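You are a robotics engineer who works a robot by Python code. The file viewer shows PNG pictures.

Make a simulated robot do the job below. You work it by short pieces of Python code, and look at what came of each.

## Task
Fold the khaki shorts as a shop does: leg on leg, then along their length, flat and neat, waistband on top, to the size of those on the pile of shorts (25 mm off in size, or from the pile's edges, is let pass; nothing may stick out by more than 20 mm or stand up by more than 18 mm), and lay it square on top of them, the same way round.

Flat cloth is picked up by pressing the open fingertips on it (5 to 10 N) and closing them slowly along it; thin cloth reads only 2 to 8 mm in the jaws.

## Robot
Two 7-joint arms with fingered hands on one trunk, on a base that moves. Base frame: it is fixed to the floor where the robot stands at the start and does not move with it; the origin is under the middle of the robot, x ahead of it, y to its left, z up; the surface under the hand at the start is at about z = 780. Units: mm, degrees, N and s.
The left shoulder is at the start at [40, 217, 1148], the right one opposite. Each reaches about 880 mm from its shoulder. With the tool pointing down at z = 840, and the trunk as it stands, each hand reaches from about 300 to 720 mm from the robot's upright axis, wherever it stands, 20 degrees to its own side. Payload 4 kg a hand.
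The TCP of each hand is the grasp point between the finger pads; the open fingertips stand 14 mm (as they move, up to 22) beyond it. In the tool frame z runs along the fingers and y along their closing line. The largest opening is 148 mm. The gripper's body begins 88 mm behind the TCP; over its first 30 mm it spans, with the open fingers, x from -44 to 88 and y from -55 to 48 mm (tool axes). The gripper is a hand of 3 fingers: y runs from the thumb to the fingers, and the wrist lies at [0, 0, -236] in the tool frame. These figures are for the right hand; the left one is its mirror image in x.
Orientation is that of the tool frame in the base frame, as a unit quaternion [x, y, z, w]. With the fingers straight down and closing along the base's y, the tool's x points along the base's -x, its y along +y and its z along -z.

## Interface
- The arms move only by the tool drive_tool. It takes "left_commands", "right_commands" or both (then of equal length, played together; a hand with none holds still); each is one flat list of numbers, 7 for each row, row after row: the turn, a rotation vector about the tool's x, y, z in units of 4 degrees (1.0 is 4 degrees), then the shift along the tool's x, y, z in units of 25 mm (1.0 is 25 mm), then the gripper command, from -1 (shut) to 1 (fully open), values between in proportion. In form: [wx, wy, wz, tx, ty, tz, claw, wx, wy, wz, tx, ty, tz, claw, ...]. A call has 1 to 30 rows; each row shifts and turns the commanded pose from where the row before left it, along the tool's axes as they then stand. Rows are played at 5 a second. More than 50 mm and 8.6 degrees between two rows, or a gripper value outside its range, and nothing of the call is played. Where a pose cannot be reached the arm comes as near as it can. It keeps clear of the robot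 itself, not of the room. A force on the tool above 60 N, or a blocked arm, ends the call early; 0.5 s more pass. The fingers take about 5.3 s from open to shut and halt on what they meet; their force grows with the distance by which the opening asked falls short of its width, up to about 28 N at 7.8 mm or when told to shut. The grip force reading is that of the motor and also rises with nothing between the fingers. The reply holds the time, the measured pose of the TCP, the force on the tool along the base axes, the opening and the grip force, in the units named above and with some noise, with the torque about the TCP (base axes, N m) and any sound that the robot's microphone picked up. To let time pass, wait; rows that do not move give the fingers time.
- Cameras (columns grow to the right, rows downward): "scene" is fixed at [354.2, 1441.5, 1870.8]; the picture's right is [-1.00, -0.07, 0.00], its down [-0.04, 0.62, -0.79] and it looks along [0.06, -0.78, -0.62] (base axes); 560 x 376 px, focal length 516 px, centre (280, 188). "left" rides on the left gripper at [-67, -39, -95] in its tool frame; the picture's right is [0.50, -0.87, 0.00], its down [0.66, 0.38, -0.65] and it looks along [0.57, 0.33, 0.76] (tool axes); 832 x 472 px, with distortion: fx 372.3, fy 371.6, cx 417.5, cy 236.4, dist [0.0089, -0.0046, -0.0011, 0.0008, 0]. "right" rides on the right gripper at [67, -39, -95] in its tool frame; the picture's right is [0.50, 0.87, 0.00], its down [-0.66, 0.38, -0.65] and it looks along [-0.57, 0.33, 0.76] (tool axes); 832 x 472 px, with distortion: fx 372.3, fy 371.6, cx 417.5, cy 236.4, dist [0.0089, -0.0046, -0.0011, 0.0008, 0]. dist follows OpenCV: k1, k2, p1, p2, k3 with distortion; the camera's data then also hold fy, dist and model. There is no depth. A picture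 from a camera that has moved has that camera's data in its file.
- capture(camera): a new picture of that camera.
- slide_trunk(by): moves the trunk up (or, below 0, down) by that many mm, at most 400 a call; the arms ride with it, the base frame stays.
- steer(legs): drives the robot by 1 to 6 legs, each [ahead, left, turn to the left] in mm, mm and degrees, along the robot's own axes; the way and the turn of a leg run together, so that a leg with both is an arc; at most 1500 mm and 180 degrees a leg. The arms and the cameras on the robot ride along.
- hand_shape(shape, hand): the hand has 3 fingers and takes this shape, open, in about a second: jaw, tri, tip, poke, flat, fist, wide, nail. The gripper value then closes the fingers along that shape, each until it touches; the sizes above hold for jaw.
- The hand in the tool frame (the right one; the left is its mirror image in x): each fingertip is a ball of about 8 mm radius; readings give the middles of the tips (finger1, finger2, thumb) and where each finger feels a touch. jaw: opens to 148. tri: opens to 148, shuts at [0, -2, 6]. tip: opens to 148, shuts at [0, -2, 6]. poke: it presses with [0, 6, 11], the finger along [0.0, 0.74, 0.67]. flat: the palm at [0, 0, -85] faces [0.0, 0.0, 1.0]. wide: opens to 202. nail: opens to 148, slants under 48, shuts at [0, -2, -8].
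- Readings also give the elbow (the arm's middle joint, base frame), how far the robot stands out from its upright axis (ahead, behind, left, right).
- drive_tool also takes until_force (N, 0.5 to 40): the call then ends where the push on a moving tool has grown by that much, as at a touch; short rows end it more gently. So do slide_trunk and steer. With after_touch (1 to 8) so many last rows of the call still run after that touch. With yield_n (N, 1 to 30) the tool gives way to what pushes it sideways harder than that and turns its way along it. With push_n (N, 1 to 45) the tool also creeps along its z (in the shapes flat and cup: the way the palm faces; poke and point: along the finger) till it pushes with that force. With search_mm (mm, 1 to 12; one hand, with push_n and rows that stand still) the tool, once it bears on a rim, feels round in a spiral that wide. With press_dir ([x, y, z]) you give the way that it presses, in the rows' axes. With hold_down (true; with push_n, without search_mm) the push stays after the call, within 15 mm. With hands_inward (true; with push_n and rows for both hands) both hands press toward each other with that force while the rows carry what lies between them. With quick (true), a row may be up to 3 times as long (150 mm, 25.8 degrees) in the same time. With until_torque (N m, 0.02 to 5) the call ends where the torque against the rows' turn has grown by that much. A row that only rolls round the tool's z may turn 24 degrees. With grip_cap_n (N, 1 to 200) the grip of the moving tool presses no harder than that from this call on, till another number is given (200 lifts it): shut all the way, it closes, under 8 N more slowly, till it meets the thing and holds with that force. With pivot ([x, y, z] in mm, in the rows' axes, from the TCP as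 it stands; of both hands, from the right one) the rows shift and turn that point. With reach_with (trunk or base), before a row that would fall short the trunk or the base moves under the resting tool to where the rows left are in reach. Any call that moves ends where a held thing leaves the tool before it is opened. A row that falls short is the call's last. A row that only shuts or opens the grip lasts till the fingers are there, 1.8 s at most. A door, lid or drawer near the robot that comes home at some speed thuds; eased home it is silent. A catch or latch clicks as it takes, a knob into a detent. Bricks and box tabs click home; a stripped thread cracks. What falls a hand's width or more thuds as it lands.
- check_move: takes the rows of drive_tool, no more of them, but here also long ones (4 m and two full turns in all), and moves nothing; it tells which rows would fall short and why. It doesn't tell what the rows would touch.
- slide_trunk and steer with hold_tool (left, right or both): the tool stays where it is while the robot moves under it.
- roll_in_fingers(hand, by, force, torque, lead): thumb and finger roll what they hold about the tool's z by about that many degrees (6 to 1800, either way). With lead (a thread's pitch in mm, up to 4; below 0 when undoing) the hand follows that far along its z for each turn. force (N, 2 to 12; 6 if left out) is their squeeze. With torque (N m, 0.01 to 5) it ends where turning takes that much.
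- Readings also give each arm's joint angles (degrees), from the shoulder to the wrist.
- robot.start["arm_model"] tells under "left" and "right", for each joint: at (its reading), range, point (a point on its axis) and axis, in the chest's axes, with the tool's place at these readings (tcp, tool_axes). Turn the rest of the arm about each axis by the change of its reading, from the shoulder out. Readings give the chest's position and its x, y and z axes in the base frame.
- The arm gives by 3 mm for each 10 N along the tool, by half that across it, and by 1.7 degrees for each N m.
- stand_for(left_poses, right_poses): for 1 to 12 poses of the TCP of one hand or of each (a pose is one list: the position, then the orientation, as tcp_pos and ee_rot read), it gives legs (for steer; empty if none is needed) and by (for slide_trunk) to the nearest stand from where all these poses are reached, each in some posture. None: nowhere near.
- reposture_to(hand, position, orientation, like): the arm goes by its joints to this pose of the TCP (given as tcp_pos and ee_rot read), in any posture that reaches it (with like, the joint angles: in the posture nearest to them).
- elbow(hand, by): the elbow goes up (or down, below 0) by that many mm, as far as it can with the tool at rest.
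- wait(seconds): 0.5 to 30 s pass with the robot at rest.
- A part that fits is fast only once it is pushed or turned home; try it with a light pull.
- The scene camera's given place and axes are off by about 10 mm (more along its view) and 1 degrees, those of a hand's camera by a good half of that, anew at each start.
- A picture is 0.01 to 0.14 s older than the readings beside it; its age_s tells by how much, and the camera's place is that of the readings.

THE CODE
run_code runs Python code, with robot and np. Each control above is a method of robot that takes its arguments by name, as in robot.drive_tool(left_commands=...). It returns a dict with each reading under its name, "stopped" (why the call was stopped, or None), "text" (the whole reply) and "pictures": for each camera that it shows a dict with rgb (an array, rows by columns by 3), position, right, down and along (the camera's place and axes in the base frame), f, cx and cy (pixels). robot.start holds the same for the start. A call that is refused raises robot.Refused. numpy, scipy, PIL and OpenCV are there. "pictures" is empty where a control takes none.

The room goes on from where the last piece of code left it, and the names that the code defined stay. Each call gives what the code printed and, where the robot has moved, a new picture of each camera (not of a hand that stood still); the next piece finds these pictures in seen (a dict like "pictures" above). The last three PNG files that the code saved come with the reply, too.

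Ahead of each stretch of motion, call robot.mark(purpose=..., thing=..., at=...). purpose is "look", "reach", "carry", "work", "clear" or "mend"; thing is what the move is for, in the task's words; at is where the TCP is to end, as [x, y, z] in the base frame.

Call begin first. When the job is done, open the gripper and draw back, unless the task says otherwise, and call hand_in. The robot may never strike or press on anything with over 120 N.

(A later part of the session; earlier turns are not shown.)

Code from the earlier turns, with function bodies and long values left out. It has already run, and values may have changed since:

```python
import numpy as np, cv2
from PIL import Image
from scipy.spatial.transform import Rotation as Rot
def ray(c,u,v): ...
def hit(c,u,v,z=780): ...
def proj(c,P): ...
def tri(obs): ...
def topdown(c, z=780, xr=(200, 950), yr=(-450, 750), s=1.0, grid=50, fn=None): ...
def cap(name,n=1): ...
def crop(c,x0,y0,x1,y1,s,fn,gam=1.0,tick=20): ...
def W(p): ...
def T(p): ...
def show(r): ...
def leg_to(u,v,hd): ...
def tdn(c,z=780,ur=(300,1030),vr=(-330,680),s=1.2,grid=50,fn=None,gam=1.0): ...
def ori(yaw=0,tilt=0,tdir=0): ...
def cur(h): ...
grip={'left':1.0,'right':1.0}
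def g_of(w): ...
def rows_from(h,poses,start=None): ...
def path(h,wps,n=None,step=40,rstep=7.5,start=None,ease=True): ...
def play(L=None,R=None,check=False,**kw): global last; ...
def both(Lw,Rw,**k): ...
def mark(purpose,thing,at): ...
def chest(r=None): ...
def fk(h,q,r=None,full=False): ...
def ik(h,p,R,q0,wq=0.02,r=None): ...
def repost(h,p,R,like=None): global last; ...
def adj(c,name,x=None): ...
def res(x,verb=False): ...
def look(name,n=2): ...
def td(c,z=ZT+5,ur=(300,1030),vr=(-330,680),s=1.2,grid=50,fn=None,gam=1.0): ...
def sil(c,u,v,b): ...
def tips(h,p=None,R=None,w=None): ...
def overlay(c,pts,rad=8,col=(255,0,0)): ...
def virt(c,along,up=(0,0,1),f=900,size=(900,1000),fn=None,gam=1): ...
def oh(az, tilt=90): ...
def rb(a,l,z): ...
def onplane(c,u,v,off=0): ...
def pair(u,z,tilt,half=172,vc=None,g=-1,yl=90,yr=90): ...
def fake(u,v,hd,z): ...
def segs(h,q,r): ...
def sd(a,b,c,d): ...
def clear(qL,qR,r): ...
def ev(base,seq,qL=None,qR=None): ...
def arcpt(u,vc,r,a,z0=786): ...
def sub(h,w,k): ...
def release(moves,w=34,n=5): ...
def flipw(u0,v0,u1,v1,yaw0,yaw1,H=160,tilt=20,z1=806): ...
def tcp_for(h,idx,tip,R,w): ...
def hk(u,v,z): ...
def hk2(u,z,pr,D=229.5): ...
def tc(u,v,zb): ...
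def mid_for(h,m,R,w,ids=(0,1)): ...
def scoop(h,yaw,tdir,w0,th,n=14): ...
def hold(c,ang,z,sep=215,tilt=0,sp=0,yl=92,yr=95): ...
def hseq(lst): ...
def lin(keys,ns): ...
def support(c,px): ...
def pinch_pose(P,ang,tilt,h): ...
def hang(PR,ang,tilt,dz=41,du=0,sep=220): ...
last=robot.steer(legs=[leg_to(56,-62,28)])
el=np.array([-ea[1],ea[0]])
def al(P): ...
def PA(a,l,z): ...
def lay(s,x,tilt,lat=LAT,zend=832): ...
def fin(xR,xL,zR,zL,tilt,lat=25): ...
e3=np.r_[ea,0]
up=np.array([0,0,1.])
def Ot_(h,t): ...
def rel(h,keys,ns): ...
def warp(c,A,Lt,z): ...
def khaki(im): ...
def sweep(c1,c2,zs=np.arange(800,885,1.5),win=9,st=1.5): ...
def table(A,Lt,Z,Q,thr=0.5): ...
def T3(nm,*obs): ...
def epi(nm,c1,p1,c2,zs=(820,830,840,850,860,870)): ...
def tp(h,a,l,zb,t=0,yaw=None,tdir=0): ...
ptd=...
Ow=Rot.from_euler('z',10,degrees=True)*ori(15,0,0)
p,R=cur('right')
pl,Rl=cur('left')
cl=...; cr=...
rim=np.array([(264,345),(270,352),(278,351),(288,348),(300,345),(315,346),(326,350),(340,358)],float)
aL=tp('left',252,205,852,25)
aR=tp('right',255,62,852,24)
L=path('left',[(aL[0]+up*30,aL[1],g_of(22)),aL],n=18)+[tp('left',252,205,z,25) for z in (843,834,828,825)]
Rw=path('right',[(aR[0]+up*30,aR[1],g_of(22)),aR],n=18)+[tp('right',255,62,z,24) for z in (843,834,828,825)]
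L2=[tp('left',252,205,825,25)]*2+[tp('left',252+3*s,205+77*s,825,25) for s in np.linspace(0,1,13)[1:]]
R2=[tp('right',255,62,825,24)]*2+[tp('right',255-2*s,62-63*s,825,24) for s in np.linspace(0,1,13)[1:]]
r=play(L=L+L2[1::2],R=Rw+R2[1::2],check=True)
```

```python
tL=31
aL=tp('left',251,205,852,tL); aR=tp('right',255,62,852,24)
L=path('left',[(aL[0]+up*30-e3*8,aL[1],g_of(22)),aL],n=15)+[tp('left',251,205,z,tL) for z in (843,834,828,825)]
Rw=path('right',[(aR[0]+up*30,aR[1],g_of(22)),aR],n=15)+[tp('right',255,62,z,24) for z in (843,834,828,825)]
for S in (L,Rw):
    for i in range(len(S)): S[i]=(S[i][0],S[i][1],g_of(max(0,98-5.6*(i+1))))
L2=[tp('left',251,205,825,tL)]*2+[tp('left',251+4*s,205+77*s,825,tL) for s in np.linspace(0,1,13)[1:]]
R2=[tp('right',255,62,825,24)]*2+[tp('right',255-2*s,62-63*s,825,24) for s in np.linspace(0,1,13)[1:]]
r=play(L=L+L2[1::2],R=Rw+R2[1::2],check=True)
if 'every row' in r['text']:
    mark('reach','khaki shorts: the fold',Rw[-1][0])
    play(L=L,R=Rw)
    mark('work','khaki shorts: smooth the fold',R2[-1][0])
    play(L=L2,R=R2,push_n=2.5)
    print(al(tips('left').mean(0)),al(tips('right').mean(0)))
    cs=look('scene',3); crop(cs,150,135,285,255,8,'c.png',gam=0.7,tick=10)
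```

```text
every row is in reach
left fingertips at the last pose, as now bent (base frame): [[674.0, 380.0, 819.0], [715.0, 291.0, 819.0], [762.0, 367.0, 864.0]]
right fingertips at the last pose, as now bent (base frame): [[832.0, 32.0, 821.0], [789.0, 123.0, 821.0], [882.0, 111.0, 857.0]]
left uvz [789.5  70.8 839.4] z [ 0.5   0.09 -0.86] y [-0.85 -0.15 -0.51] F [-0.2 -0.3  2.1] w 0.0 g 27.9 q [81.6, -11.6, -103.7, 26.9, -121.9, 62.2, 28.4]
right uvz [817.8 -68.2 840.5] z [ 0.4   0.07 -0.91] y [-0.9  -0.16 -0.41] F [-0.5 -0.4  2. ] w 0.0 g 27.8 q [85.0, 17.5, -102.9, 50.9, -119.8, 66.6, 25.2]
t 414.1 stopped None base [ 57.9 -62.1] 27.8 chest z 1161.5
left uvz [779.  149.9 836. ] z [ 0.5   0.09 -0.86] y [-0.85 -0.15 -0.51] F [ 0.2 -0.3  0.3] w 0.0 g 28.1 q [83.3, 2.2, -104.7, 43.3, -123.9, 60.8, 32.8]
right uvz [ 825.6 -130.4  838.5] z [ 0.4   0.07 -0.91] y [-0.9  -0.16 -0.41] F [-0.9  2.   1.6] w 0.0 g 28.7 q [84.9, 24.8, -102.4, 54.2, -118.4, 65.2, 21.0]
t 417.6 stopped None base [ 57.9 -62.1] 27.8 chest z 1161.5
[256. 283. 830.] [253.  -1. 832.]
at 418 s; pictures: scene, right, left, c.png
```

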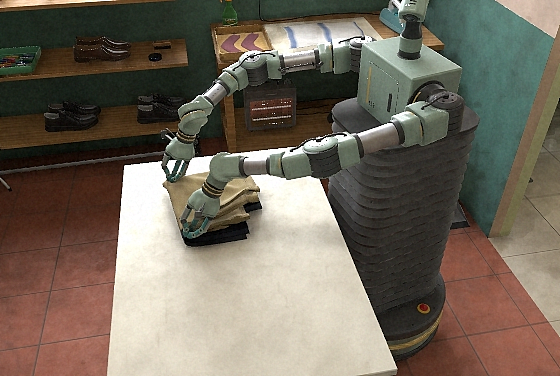

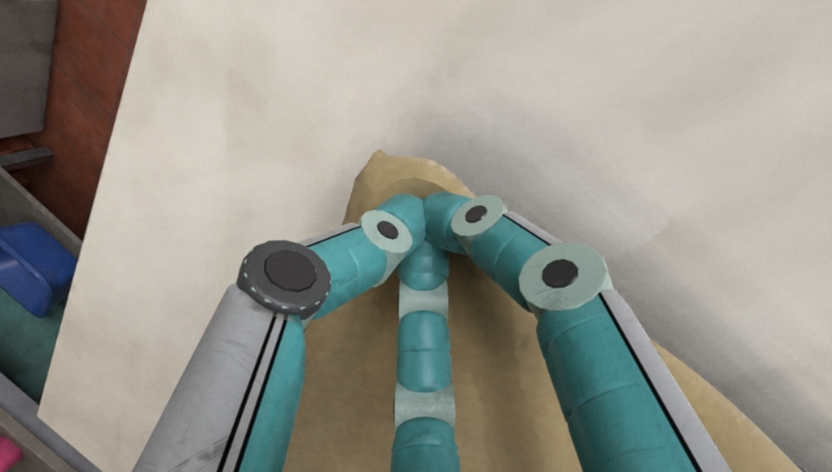

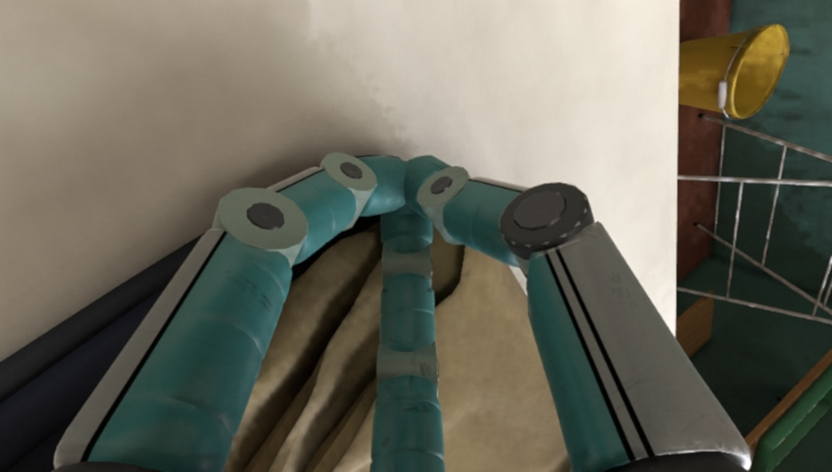

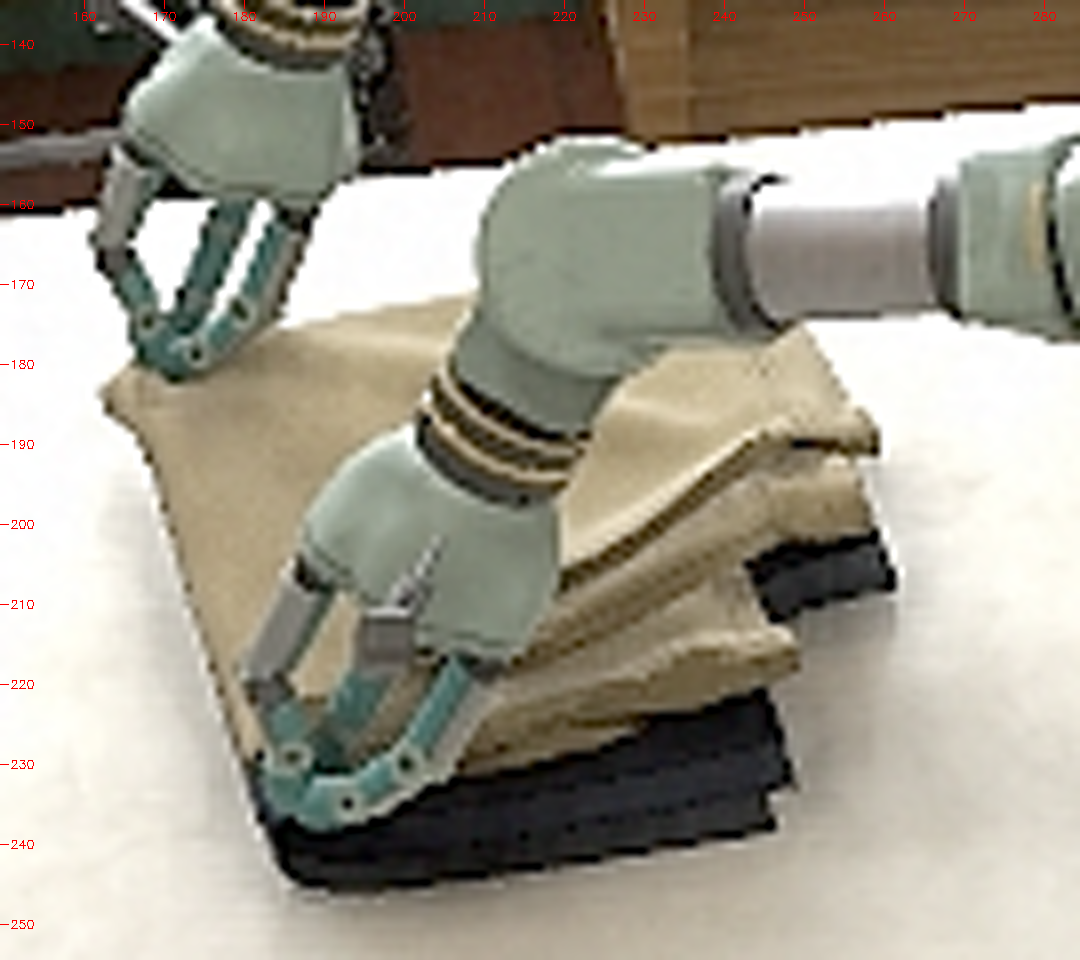

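```python
pl,Rl=cur('left'); pr,Rr=cur('right'); l3=np.r_[el,0]
L=path('left',[(pl+l3*10+up*10,Rl,-1),(pl+l3*10+up*45,Rl,g_of(20)),(PA(225,275,928),Ot_('left',20),g_of(70))],n=14)
Rw=path('right',[(pr+up*14,Rr,-1),(pr+up*45,Rr,g_of(20)),(PA(225,10,930),Ot_('right',16),g_of(70))],n=14)
for S in (L,Rw):
    for i in range(len(S)): S[i]=(S[i][0],S[i][1],g_of(max(0,6*(i-2))))
mark('clear','khaki shorts',Rw[-1][0])
r=play(L=L,R=Rw,check=True)
if 'every row' in r['text']:
    play(L=L,R=Rw)
    cs=look('scene',5); cl=look('left',5); cr=look('right',5)
    SW=sweep(cl,cr,win=6); table(*SW)
    ptd(cl,836,'a.png'); ptd(cr,836,'b.png'); crop(cs,155,135,285,255,8,'c.png',gam=0.7,tick=10)
    print(al(cl['position']),al(cr['position']))
```

```text
every row is in reach
left fingertips at the last pose, as now bent (base frame): [[689.0, 331.0, 921.0], [693.0, 322.0, 919.0], [698.0, 330.0, 923.0]]
right fingertips at the last pose, as now bent (base frame): [[805.0, 81.0, 922.0], [801.0, 91.0, 921.0], [811.0, 90.0, 924.0]]
left uvz [752.9 136.4 928.2] z [ 0.34  0.06 -0.94] y [-0.93 -0.13 -0.35] F [0.4 0.1 0.4] w 65.9 g 0.0 q [93.9, 1.4, -104.2, 43.5, -113.2, 79.4, 16.8]
right uvz [ 799.1 -124.4  929.8] z [ 0.27  0.05 -0.96] y [-0.95 -0.17 -0.28] F [ 0.1 -0.2 -0.2] w 65.6 g 0.1 q [95.6, 24.6, -104.2, 56.3, -112.1, 82.2, 12.0]
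t 421.4 stopped None base [ 57.9 -62.1] 27.8 chest z 1161.5
a\l  280  260  240  220  200  180  160  140  120  100   80   60   40   20    0
 280    .    .    .    .    .    .    .    .    .    .    .    .    .  821    .
 260    .    .  834  833  831  828  831  834  834  828  828  837  836  833  831
 240    .  816  831  831  833  831    .  834    .  809  830  828  831  833  831
 220    .  840  833  833  834    .  830  831  828  828  828  828  830  831  831
 200    .  822    .  837  840    .  879  828  828  828  863  830  830  833  831
 180    .  833  843  840  840    .    .  879    .  828  828  828  831  831    .
 160    .  833    .  840  857    .    .    .    .    .  828  830  830  830    .
 140  807  807  830  866    .    .    .  828    .    .    .  854  828  828    .
 120    .    .    .    .    .  827  879  827  828    .    .    .    .    .    .
 100    .    .    .    .  825  837  803  827  828  830  827    .    .    .    .
  80    .    .    .  825  825  839  854  828  830  827  825    .    .    .    .
  60    .    .    .    .  824  824  840  831  830  825  824    .  833    .    .
  40    .    .    .  809    .  824  848  813  830  827  848    .    .    .    .
  20    .    .    .    .    .  830    .    .    .    .  831    .    .    .    .
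   0    .    .    .    .    .    .    .    .    .  816    .    .    .    .    .
[ 232.  335. 1034.] [ 242.  -58. 1032.]
at 421 s; pictures: scene, right, left, a.png, b.png, c.png
```

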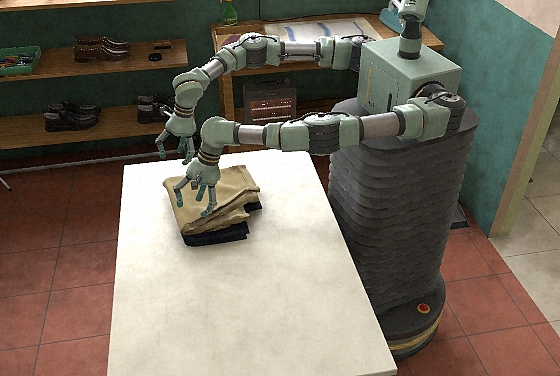

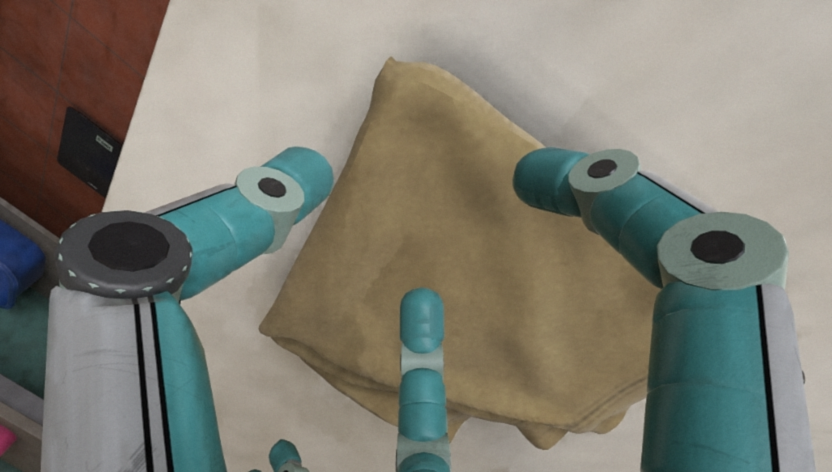

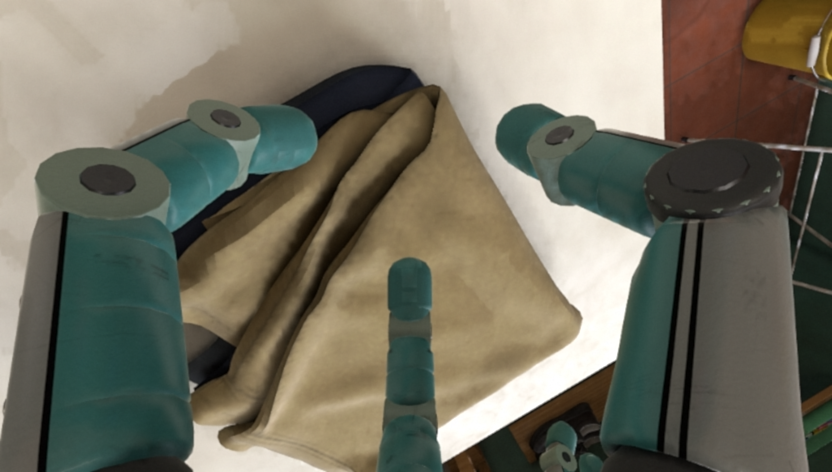

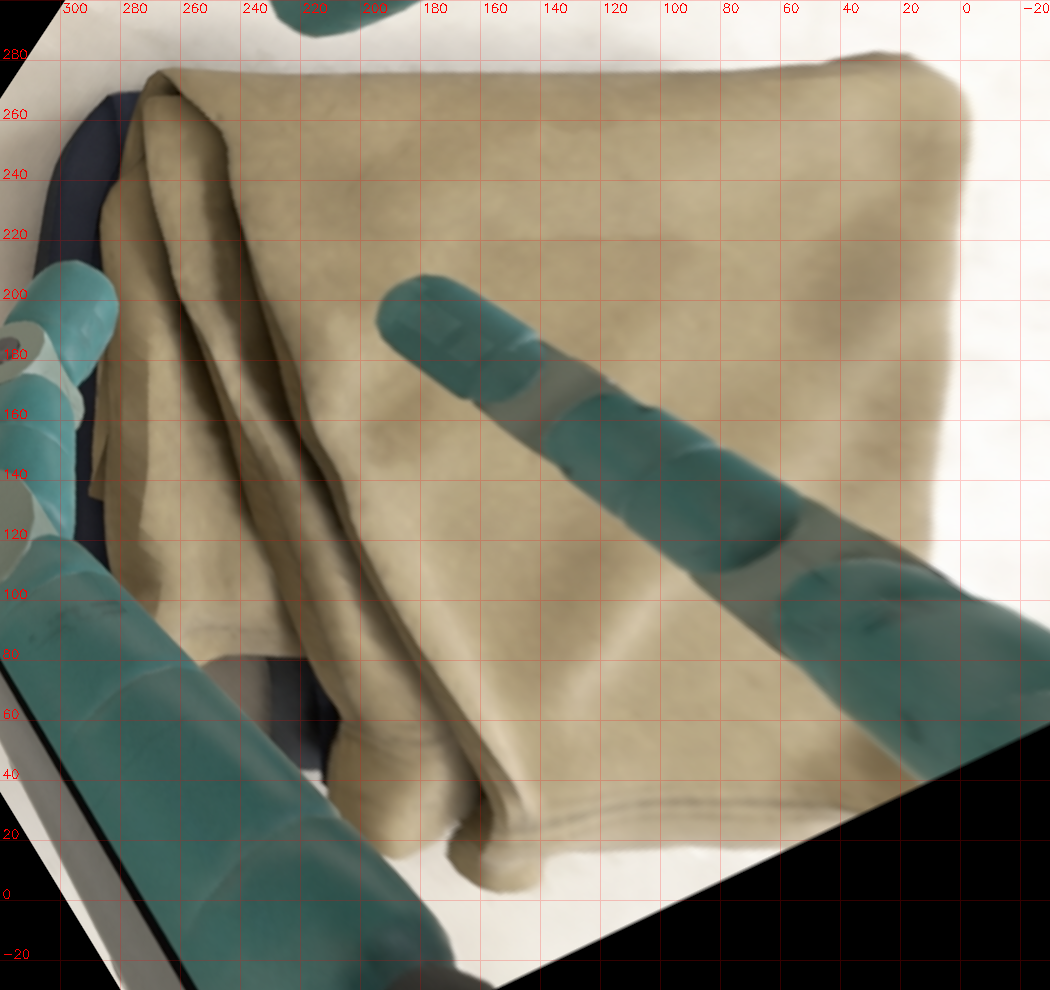

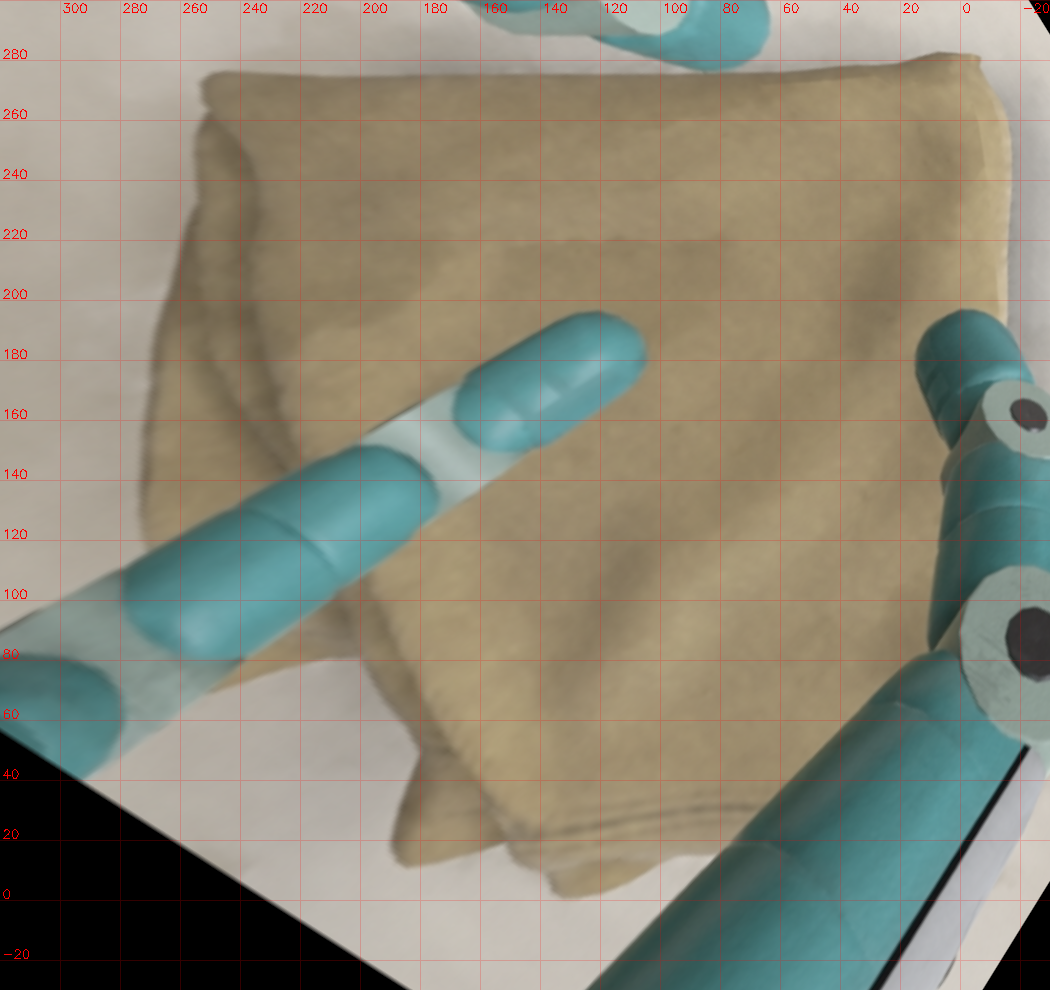

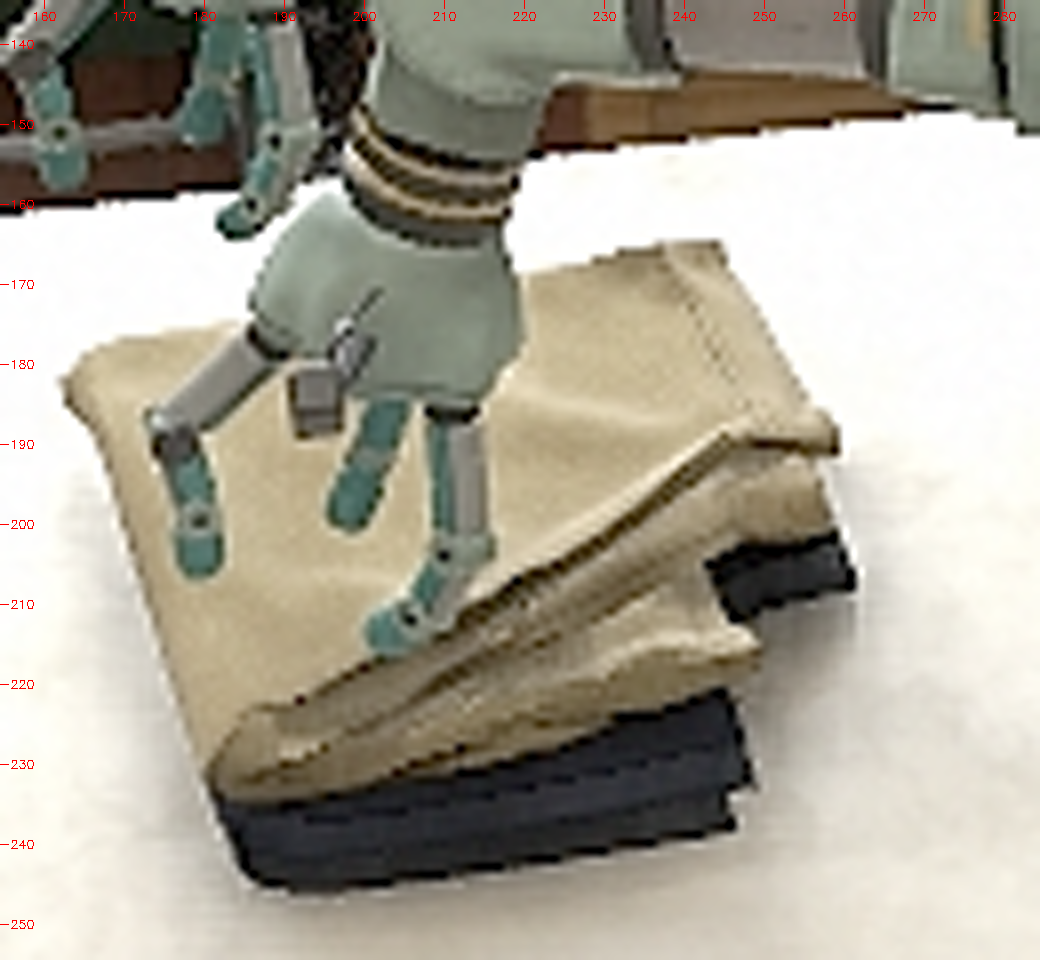

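```python
ptd(cl,808,'a.png',ar=(40,300),lr=(180,340),s=4,gam=0.55)
ptd(cs,808,'b.png',ar=(-30,300),lr=(120,350),s=3,gam=0.55)
ptd(cr,820,'c.png',ar=(100,300),lr=(-40,100),s=4,gam=0.8)
```

```text
at 421 s; pictures: a.png, b.png, c.png
```

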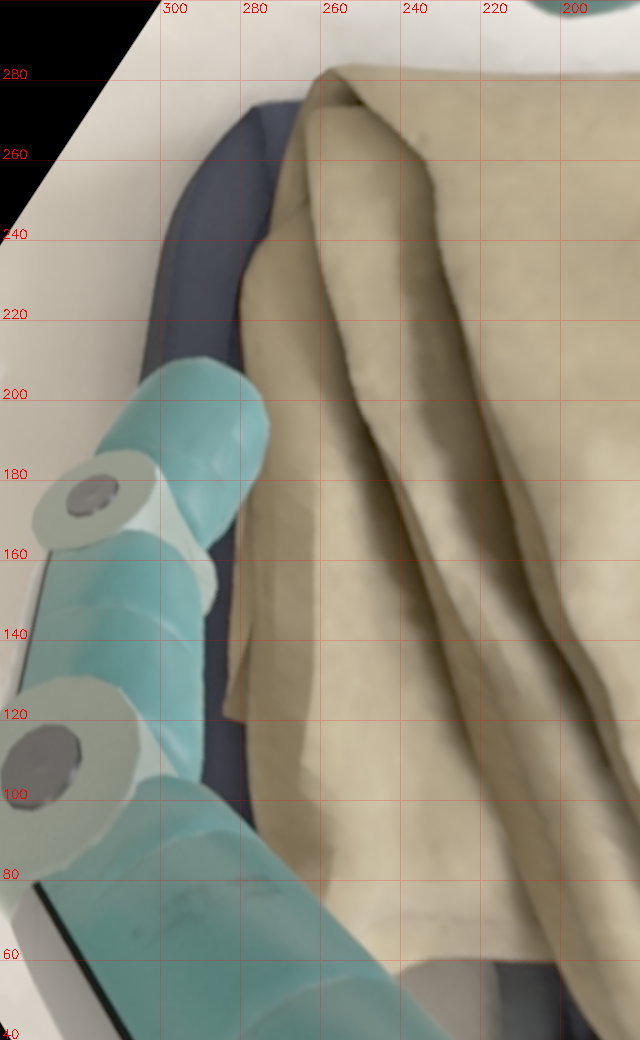

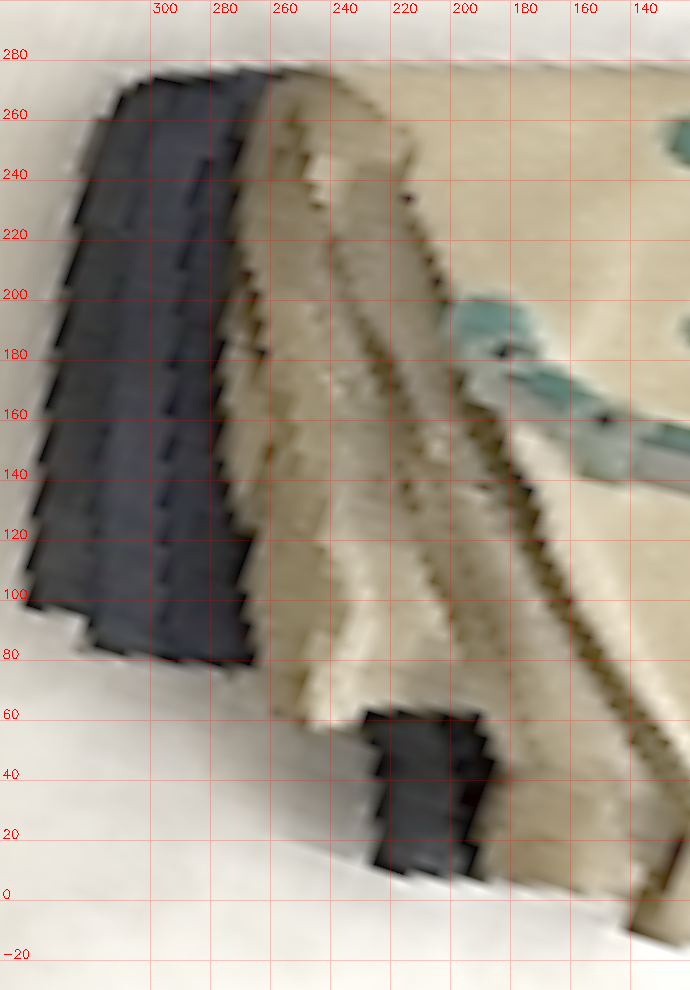

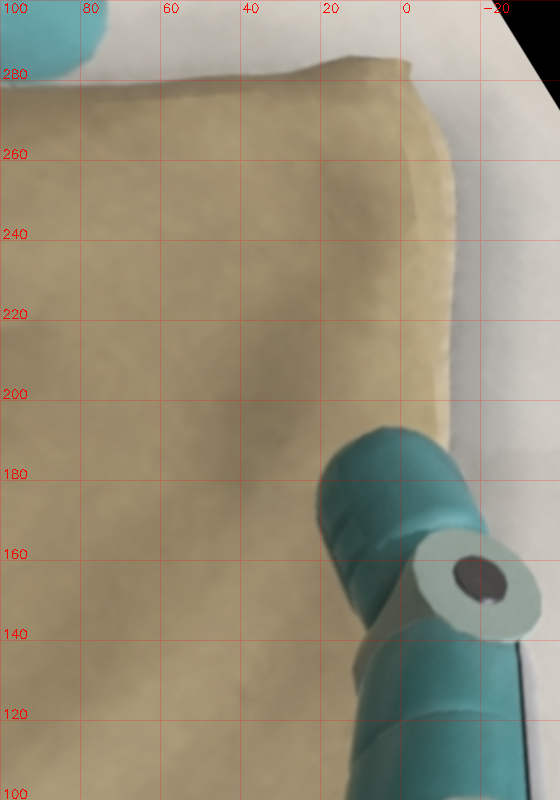

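```python
Rz10=Rot.from_euler('z',10,degrees=True)
def Os(t): return Rz10*ori(120,t,-85)
ws=42; Og=Os(9)
pg=tcp_for('left',1,PA(140,260,826),Og,ws); print([al(t) for t in tips('left',pg,Og,ws)])
L=path('left',[(pg+up*50+l3*4,Og,g_of(ws)),(pg,Og,g_of(ws))],step=20)
pr,Rr=cur('right')
Rw=path('right',[(PA(150,-10,945),Ot_('right',0),g_of(90))],n=len(L))
r=play(L=L,R=Rw,check=True)
if 'every row' in r['text']:
    mark('reach','khaki shorts: left edge of the legs',pg)
    play(L=L,R=Rw)
    print([al(t) for t in tips('left')])
    cs=look('scene',3); crop(cs,155,135,285,255,8,'c.png',gam=0.7,tick=10)
```

```text
[array([115., 302., 819.]), array([140., 260., 826.]), array([165., 302., 820.])]
every row is in reach
left fingertips at the last pose, as now bent (base frame): [[569.0, 307.0, 818.0], [625.0, 267.0, 828.0], [632.0, 336.0, 819.0]]
right fingertips at the last pose, as now bent (base frame): [[739.0, -4.0, 939.0], [710.0, 60.0, 939.0], [781.0, 54.0, 939.0]]
left uvz [665.  137.  828.4] z [ 0.04 -0.15 -0.99] y [-0.77 -0.64  0.07] F [-0.8  0.   5.3] w 41.3 g 0.1 q [84.2, 8.5, -99.7, 48.2, -105.5, 86.1, 39.8]
right uvz [ 727.9 -156.8  945.2] z [ 0. -0. -1.] y [-0.98 -0.17  0.  ] F [-0.2 -0.5  0.6] w 88.8 g 0.1 q [100.2, 27.8, -108.5, 60.6, -105.9, 99.2, 3.1]
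t 424.0 stopped None base [ 57.8 -62.1] 27.8 chest z 1161.5
[array([115., 304., 820.]), array([139., 261., 827.]), array([164., 303., 821.])]
at 424 s; pictures: scene, right, left, c.png
```

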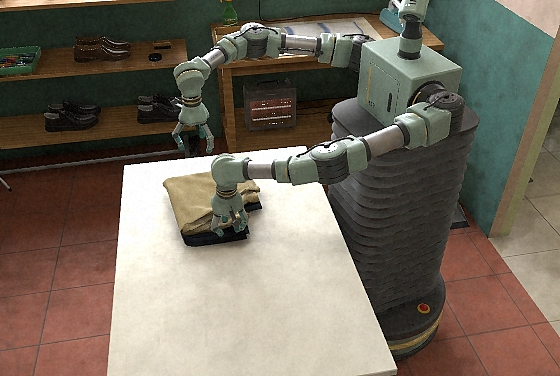

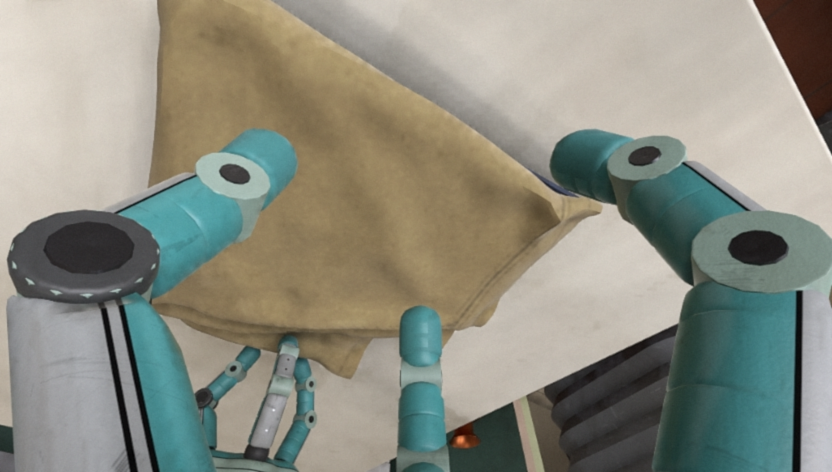

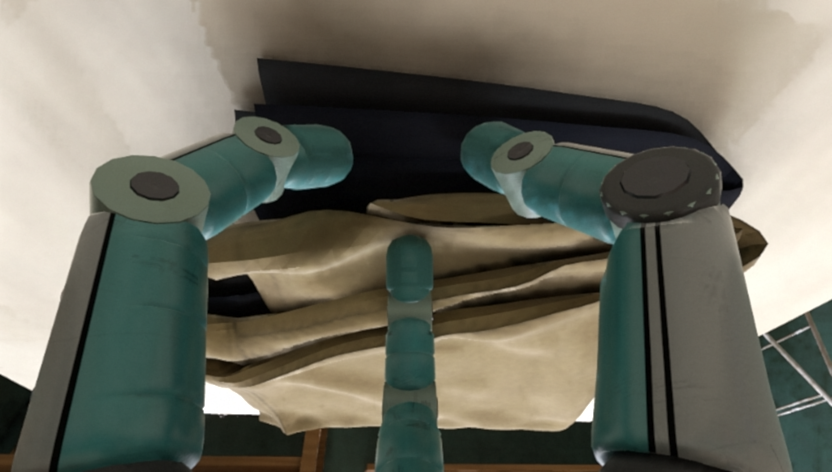

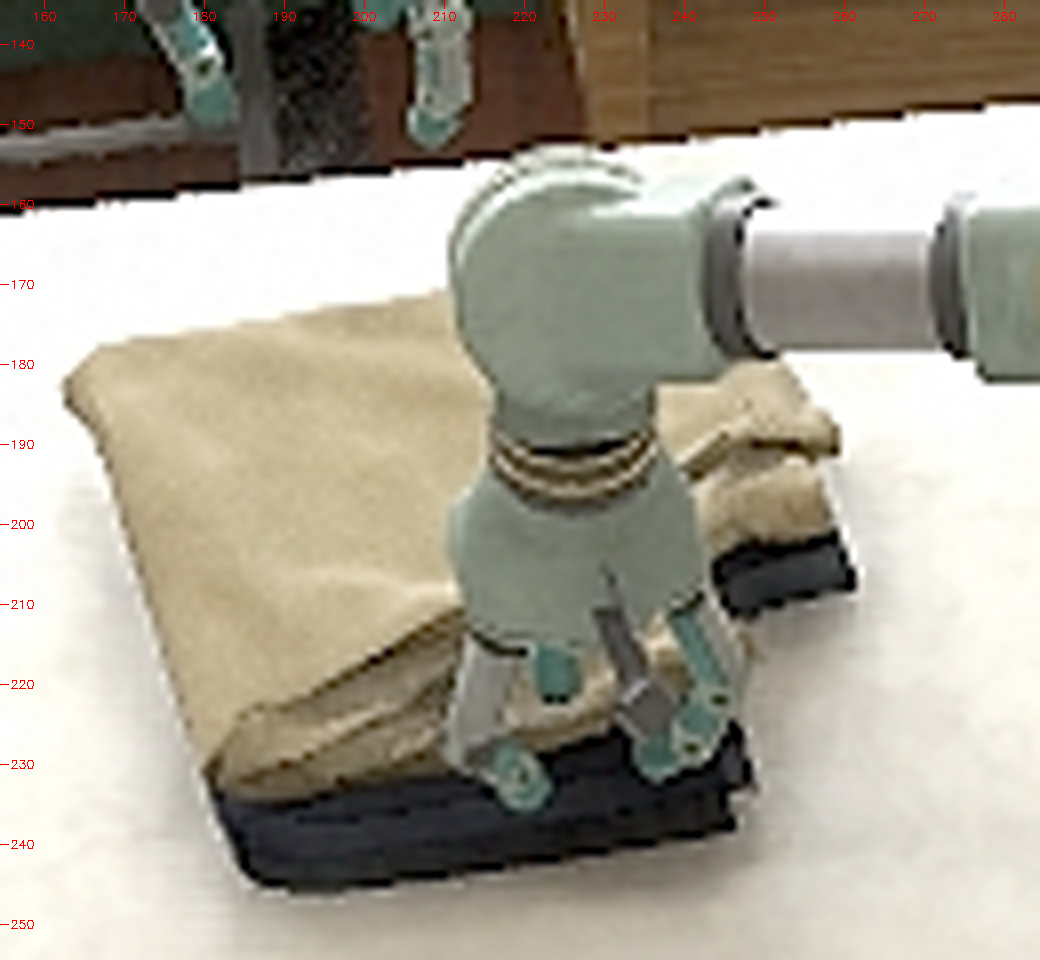

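```python
tf=PA(139,261,827.5); L=[]
for w in np.linspace(42,0,12)[1:]:
    ww=max(w,10); span=1.5*(8+ww/2*.98); R=Os(min(18,np.degrees(np.arcsin(6.8/span))))
    L.append((tcp_for('left',1,tf,R,ww),R,g_of(w)))
L+=[L[-1]]*2
mark('work','khaki shorts: slide square on the pile',PA(134,288,832))
play(L=L); print(last['left_fingertips'],[al(t) for t in tips('left')])
c0=look('scene',3); cl0=look('left',1); Image.fromarray(cl0['rgb']).save('a.png')
if last['left_gripper_width']>11:
    p,R=cur('left')
    play(L=[(p+e3*a+l3*l+up*z,R,-1) for a,l,z in [(0,1,3),(-1,5,5),(-2.5,10,5),(-4,15,5),(-5,19,5),(-5,21,5)]])
cs=look('scene',4); cr=look('right',3)
Image.fromarray(np.vstack([crop(c0,150,160,275,252,6,None,gam=0.7,tick=10),crop(cs,150,160,275,252,6,None,gam=0.7,tick=10)])).save('c.png')
ptd(cr,822,'b.png')
```

```text
left uvz [668.5 122.1 828.7] z [ 0.08 -0.3  -0.95] y [-0.77 -0.62  0.13] F [0.9 0.9 1.7] w 17.0 g 27.3 q [81.4, 11.9, -93.9, 51.0, -101.9, 81.0, 39.4]
right uvz [ 728.2 -156.5  945.1] z [ 0. -0. -1.] y [-0.98 -0.17  0.  ] F [ 0.6 -1.   0.2] w 88.8 g 0.1 q [100.3, 27.8, -108.5, 60.7, -106.0, 99.2, 3.2]
t 428.0 stopped None base [ 57.9 -62.1] 27.8 chest z 1161.5
[[-7.9, 4.5, 1.2], [8.2, 4.4, 1.6], [0.0, -10.3, 3.1]] [array([132., 279., 826.]), array([140., 266., 830.]), array([148., 279., 824.])]
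left uvz [660.4 141.3 833.3] z [ 0.08 -0.3  -0.95] y [-0.77 -0.62  0.13] F [ 1.1 -2.2  0.4] w 17.0 g 28.0 q [81.8, 15.4, -94.0, 54.8, -101.9, 81.1, 39.7]
right uvz [ 728.2 -156.8  945. ] z [ 0. -0. -1.] y [-0.98 -0.17  0.  ] F [ 0.2 -0.8  0.4] w 88.8 g 0.1 q [100.3, 27.8, -108.5, 60.7, -106.0, 99.2, 3.2]
t 429.8 stopped None base [ 57.9 -62.1] 27.8 chest z 1161.5
at 430 s; pictures: scene, left, a.png, c.png, b.png
```

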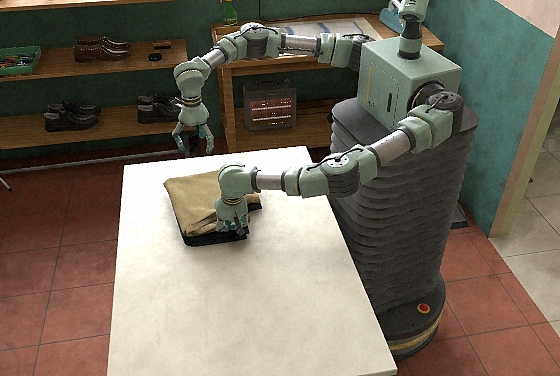

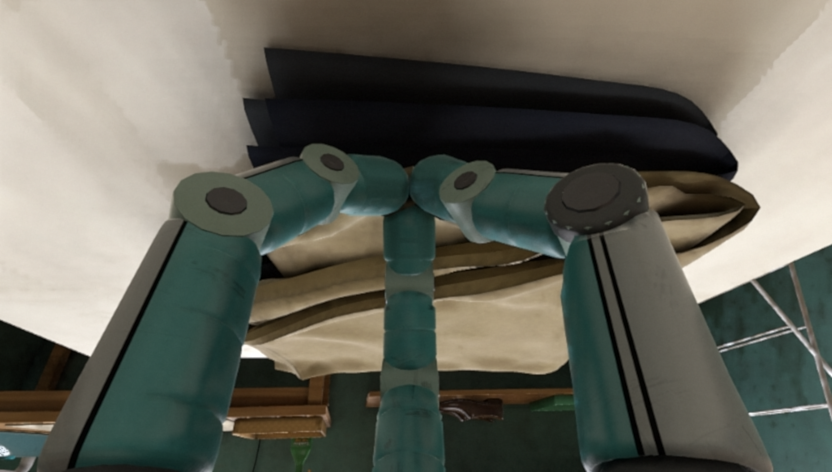

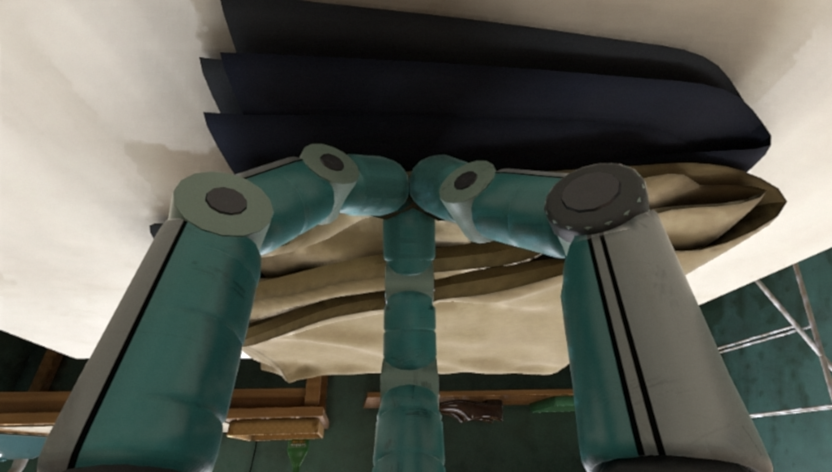

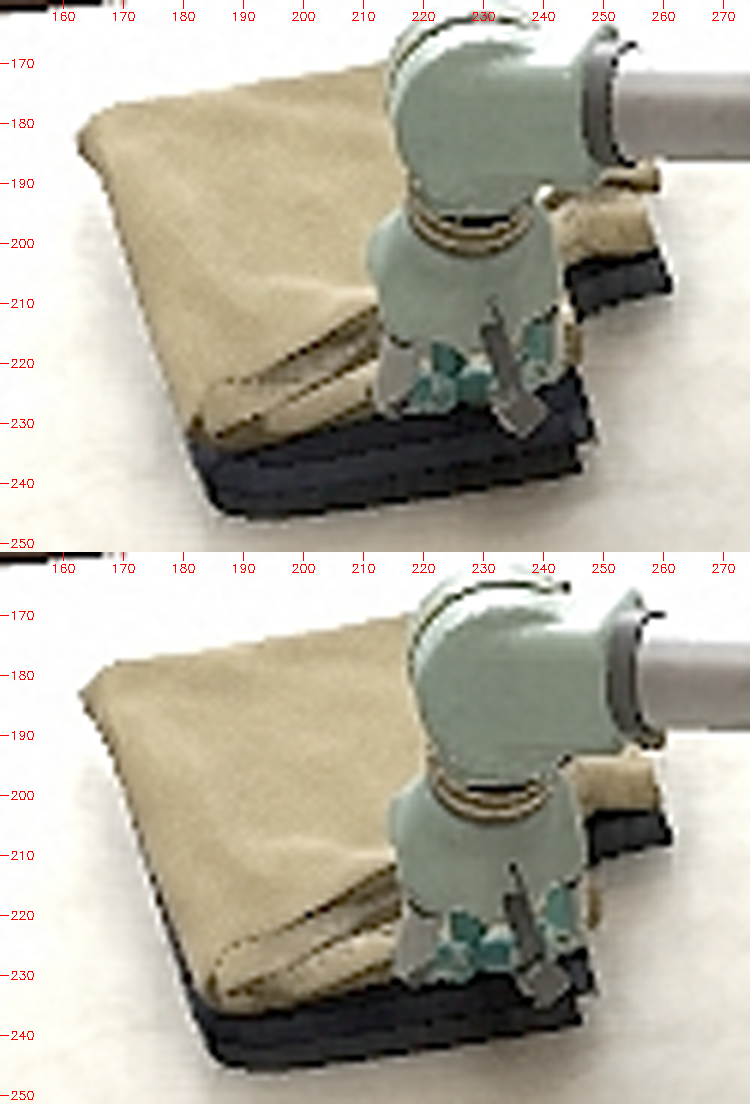

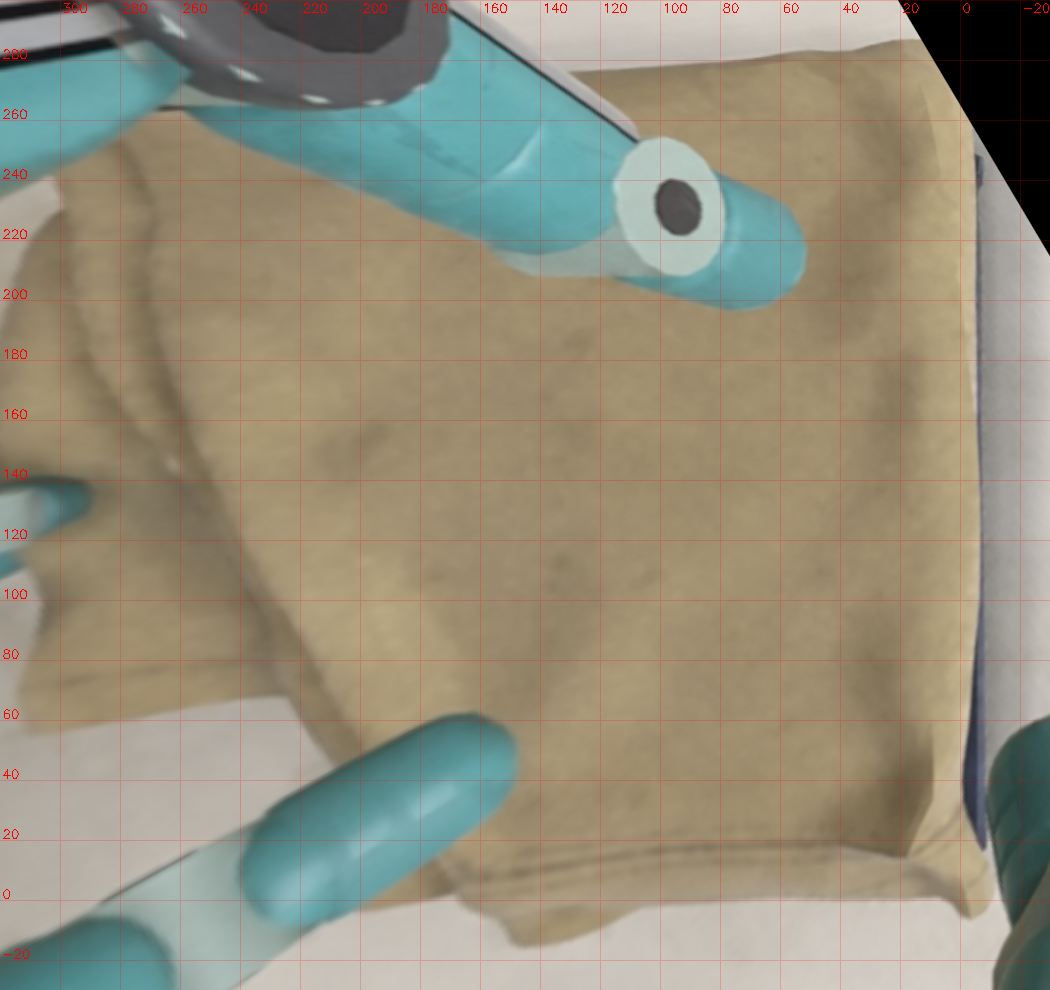

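```python
p,R=cur('left'); tf=tips('left')[1]
L=[(p+l3*1-up*3,R,-1)]
for i,w in enumerate((21,27,33,39,45)):
    Ri=Os(18-2*i); L.append((tcp_for('left',1,tf+l3*(2+1.0*i)-up*(3-1.5*i),Ri,w),Ri,g_of(w)))
grip['left']=g_of(45)
L+=path('left',[(L[-1][0]+up*45+l3*3,Os(6),g_of(55)),(PA(45,235,935),Ot_('left',0),g_of(80))],n=10,start=L[-1][:2])
pr,Rr=cur('right')
Rw=[(pr,Rr,grip['right'])]*6+path('right',[(PA(40,20,930),Ot_('right',0),g_of(70))],n=10)
mark('clear','khaki shorts',L[-1][0])
r=play(L=L,R=Rw,check=True)
if 'every row' in r['text']:
    play(L=L,R=Rw)
    cs=look('scene',5); cl=look('left',5); cr=look('right',5)
    SW=sweep(cl,cr,win=5); table(*SW)
    ptd(cl,836,'a.png',ar=(-30,220)); ptd(cr,836,'b.png',ar=(-30,220)); crop(cs,155,135,285,255,8,'c.png',gam=0.7,tick=10)
    print(al(cl['position']),al(cr['position']))
```

```text
every row is in reach
left fingertips at the last pose, as now bent (base frame): [[538.0, 221.0, 933.0], [545.0, 206.0, 933.0], [555.0, 219.0, 932.0]]
right fingertips at the last pose, as now bent (base frame): [[626.0, -34.0, 924.0], [589.0, 48.0, 924.0], [678.0, 40.0, 924.0]]
left uvz [581.6  66.  935.2] z [ 0. -0. -1.] y [-0.99 -0.14 -0.  ] F [0.3 0.3 1.1] w 79.4 g 0.0 q [99.5, 9.5, -103.5, 79.2, -107.5, 95.5, 34.0]
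right uvz [ 614.3 -146.1  930.8] z [ 0.  0. -1.] y [-0.98 -0.17 -0.  ] F [-0.2 -0.6 -0.1] w 69.9 g 0.1 q [101.3, 38.5, -106.0, 96.4, -111.5, 95.9, 30.2]
t 433.6 stopped None base [ 57.9 -62.1] 27.8 chest z 1161.5
a\l  280  260  240  220  200  180  160  140  120  100   80   60   40   20    0
 280    .    .    .    .    .    .    .    .    .    .    .    .    .    .    .
 260    .    .    .    .    .    .    .    .    .    .    .    .    .    .    .
 240    .    .    .    .    .    .    .    .  812    .    .    .    .    .    .
 220    .    .    .    .    .    .  803  830  828    .    .    .    .    .    .
 200    .    .    .    .    .  831  828  828  828    .    .    .    .    .    .
 180    .    .    .    .    .    .  828  828  830    .    .    .    .    .    .
 160    .    .    .    .    .    .  818  830    .    .    .    .    .    .    .
 140    .    .    .    .    .    .    .    .    .    .    .    .  830    .    .
 120    .    .    .    .    .    .    .    .    .    .  828  828  828  828    .
 100    .    .  827  824    .    .    .    .    .    .    .  827  828  827    .
  80    .    .    .  824  822  839  831  860  881    .    .  824  827  828    .
  60    .    .    .    .  822  840  833  830  827  824  824  822  825  825    .
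  40    .    .  807  806  822  840  813  833  828  825  825  825  824  830    .
  20    .    .    .  809  827  831  851  833  849  822  822  825  825    .    .
   0    .    .    .    .    .    .    .  833  818  824  821  819  819    .    .
[  87.  297. 1031.] [  84.  -47. 1025.]
at 434 s; pictures: scene, right, left, a.png, b.png, c.png
```

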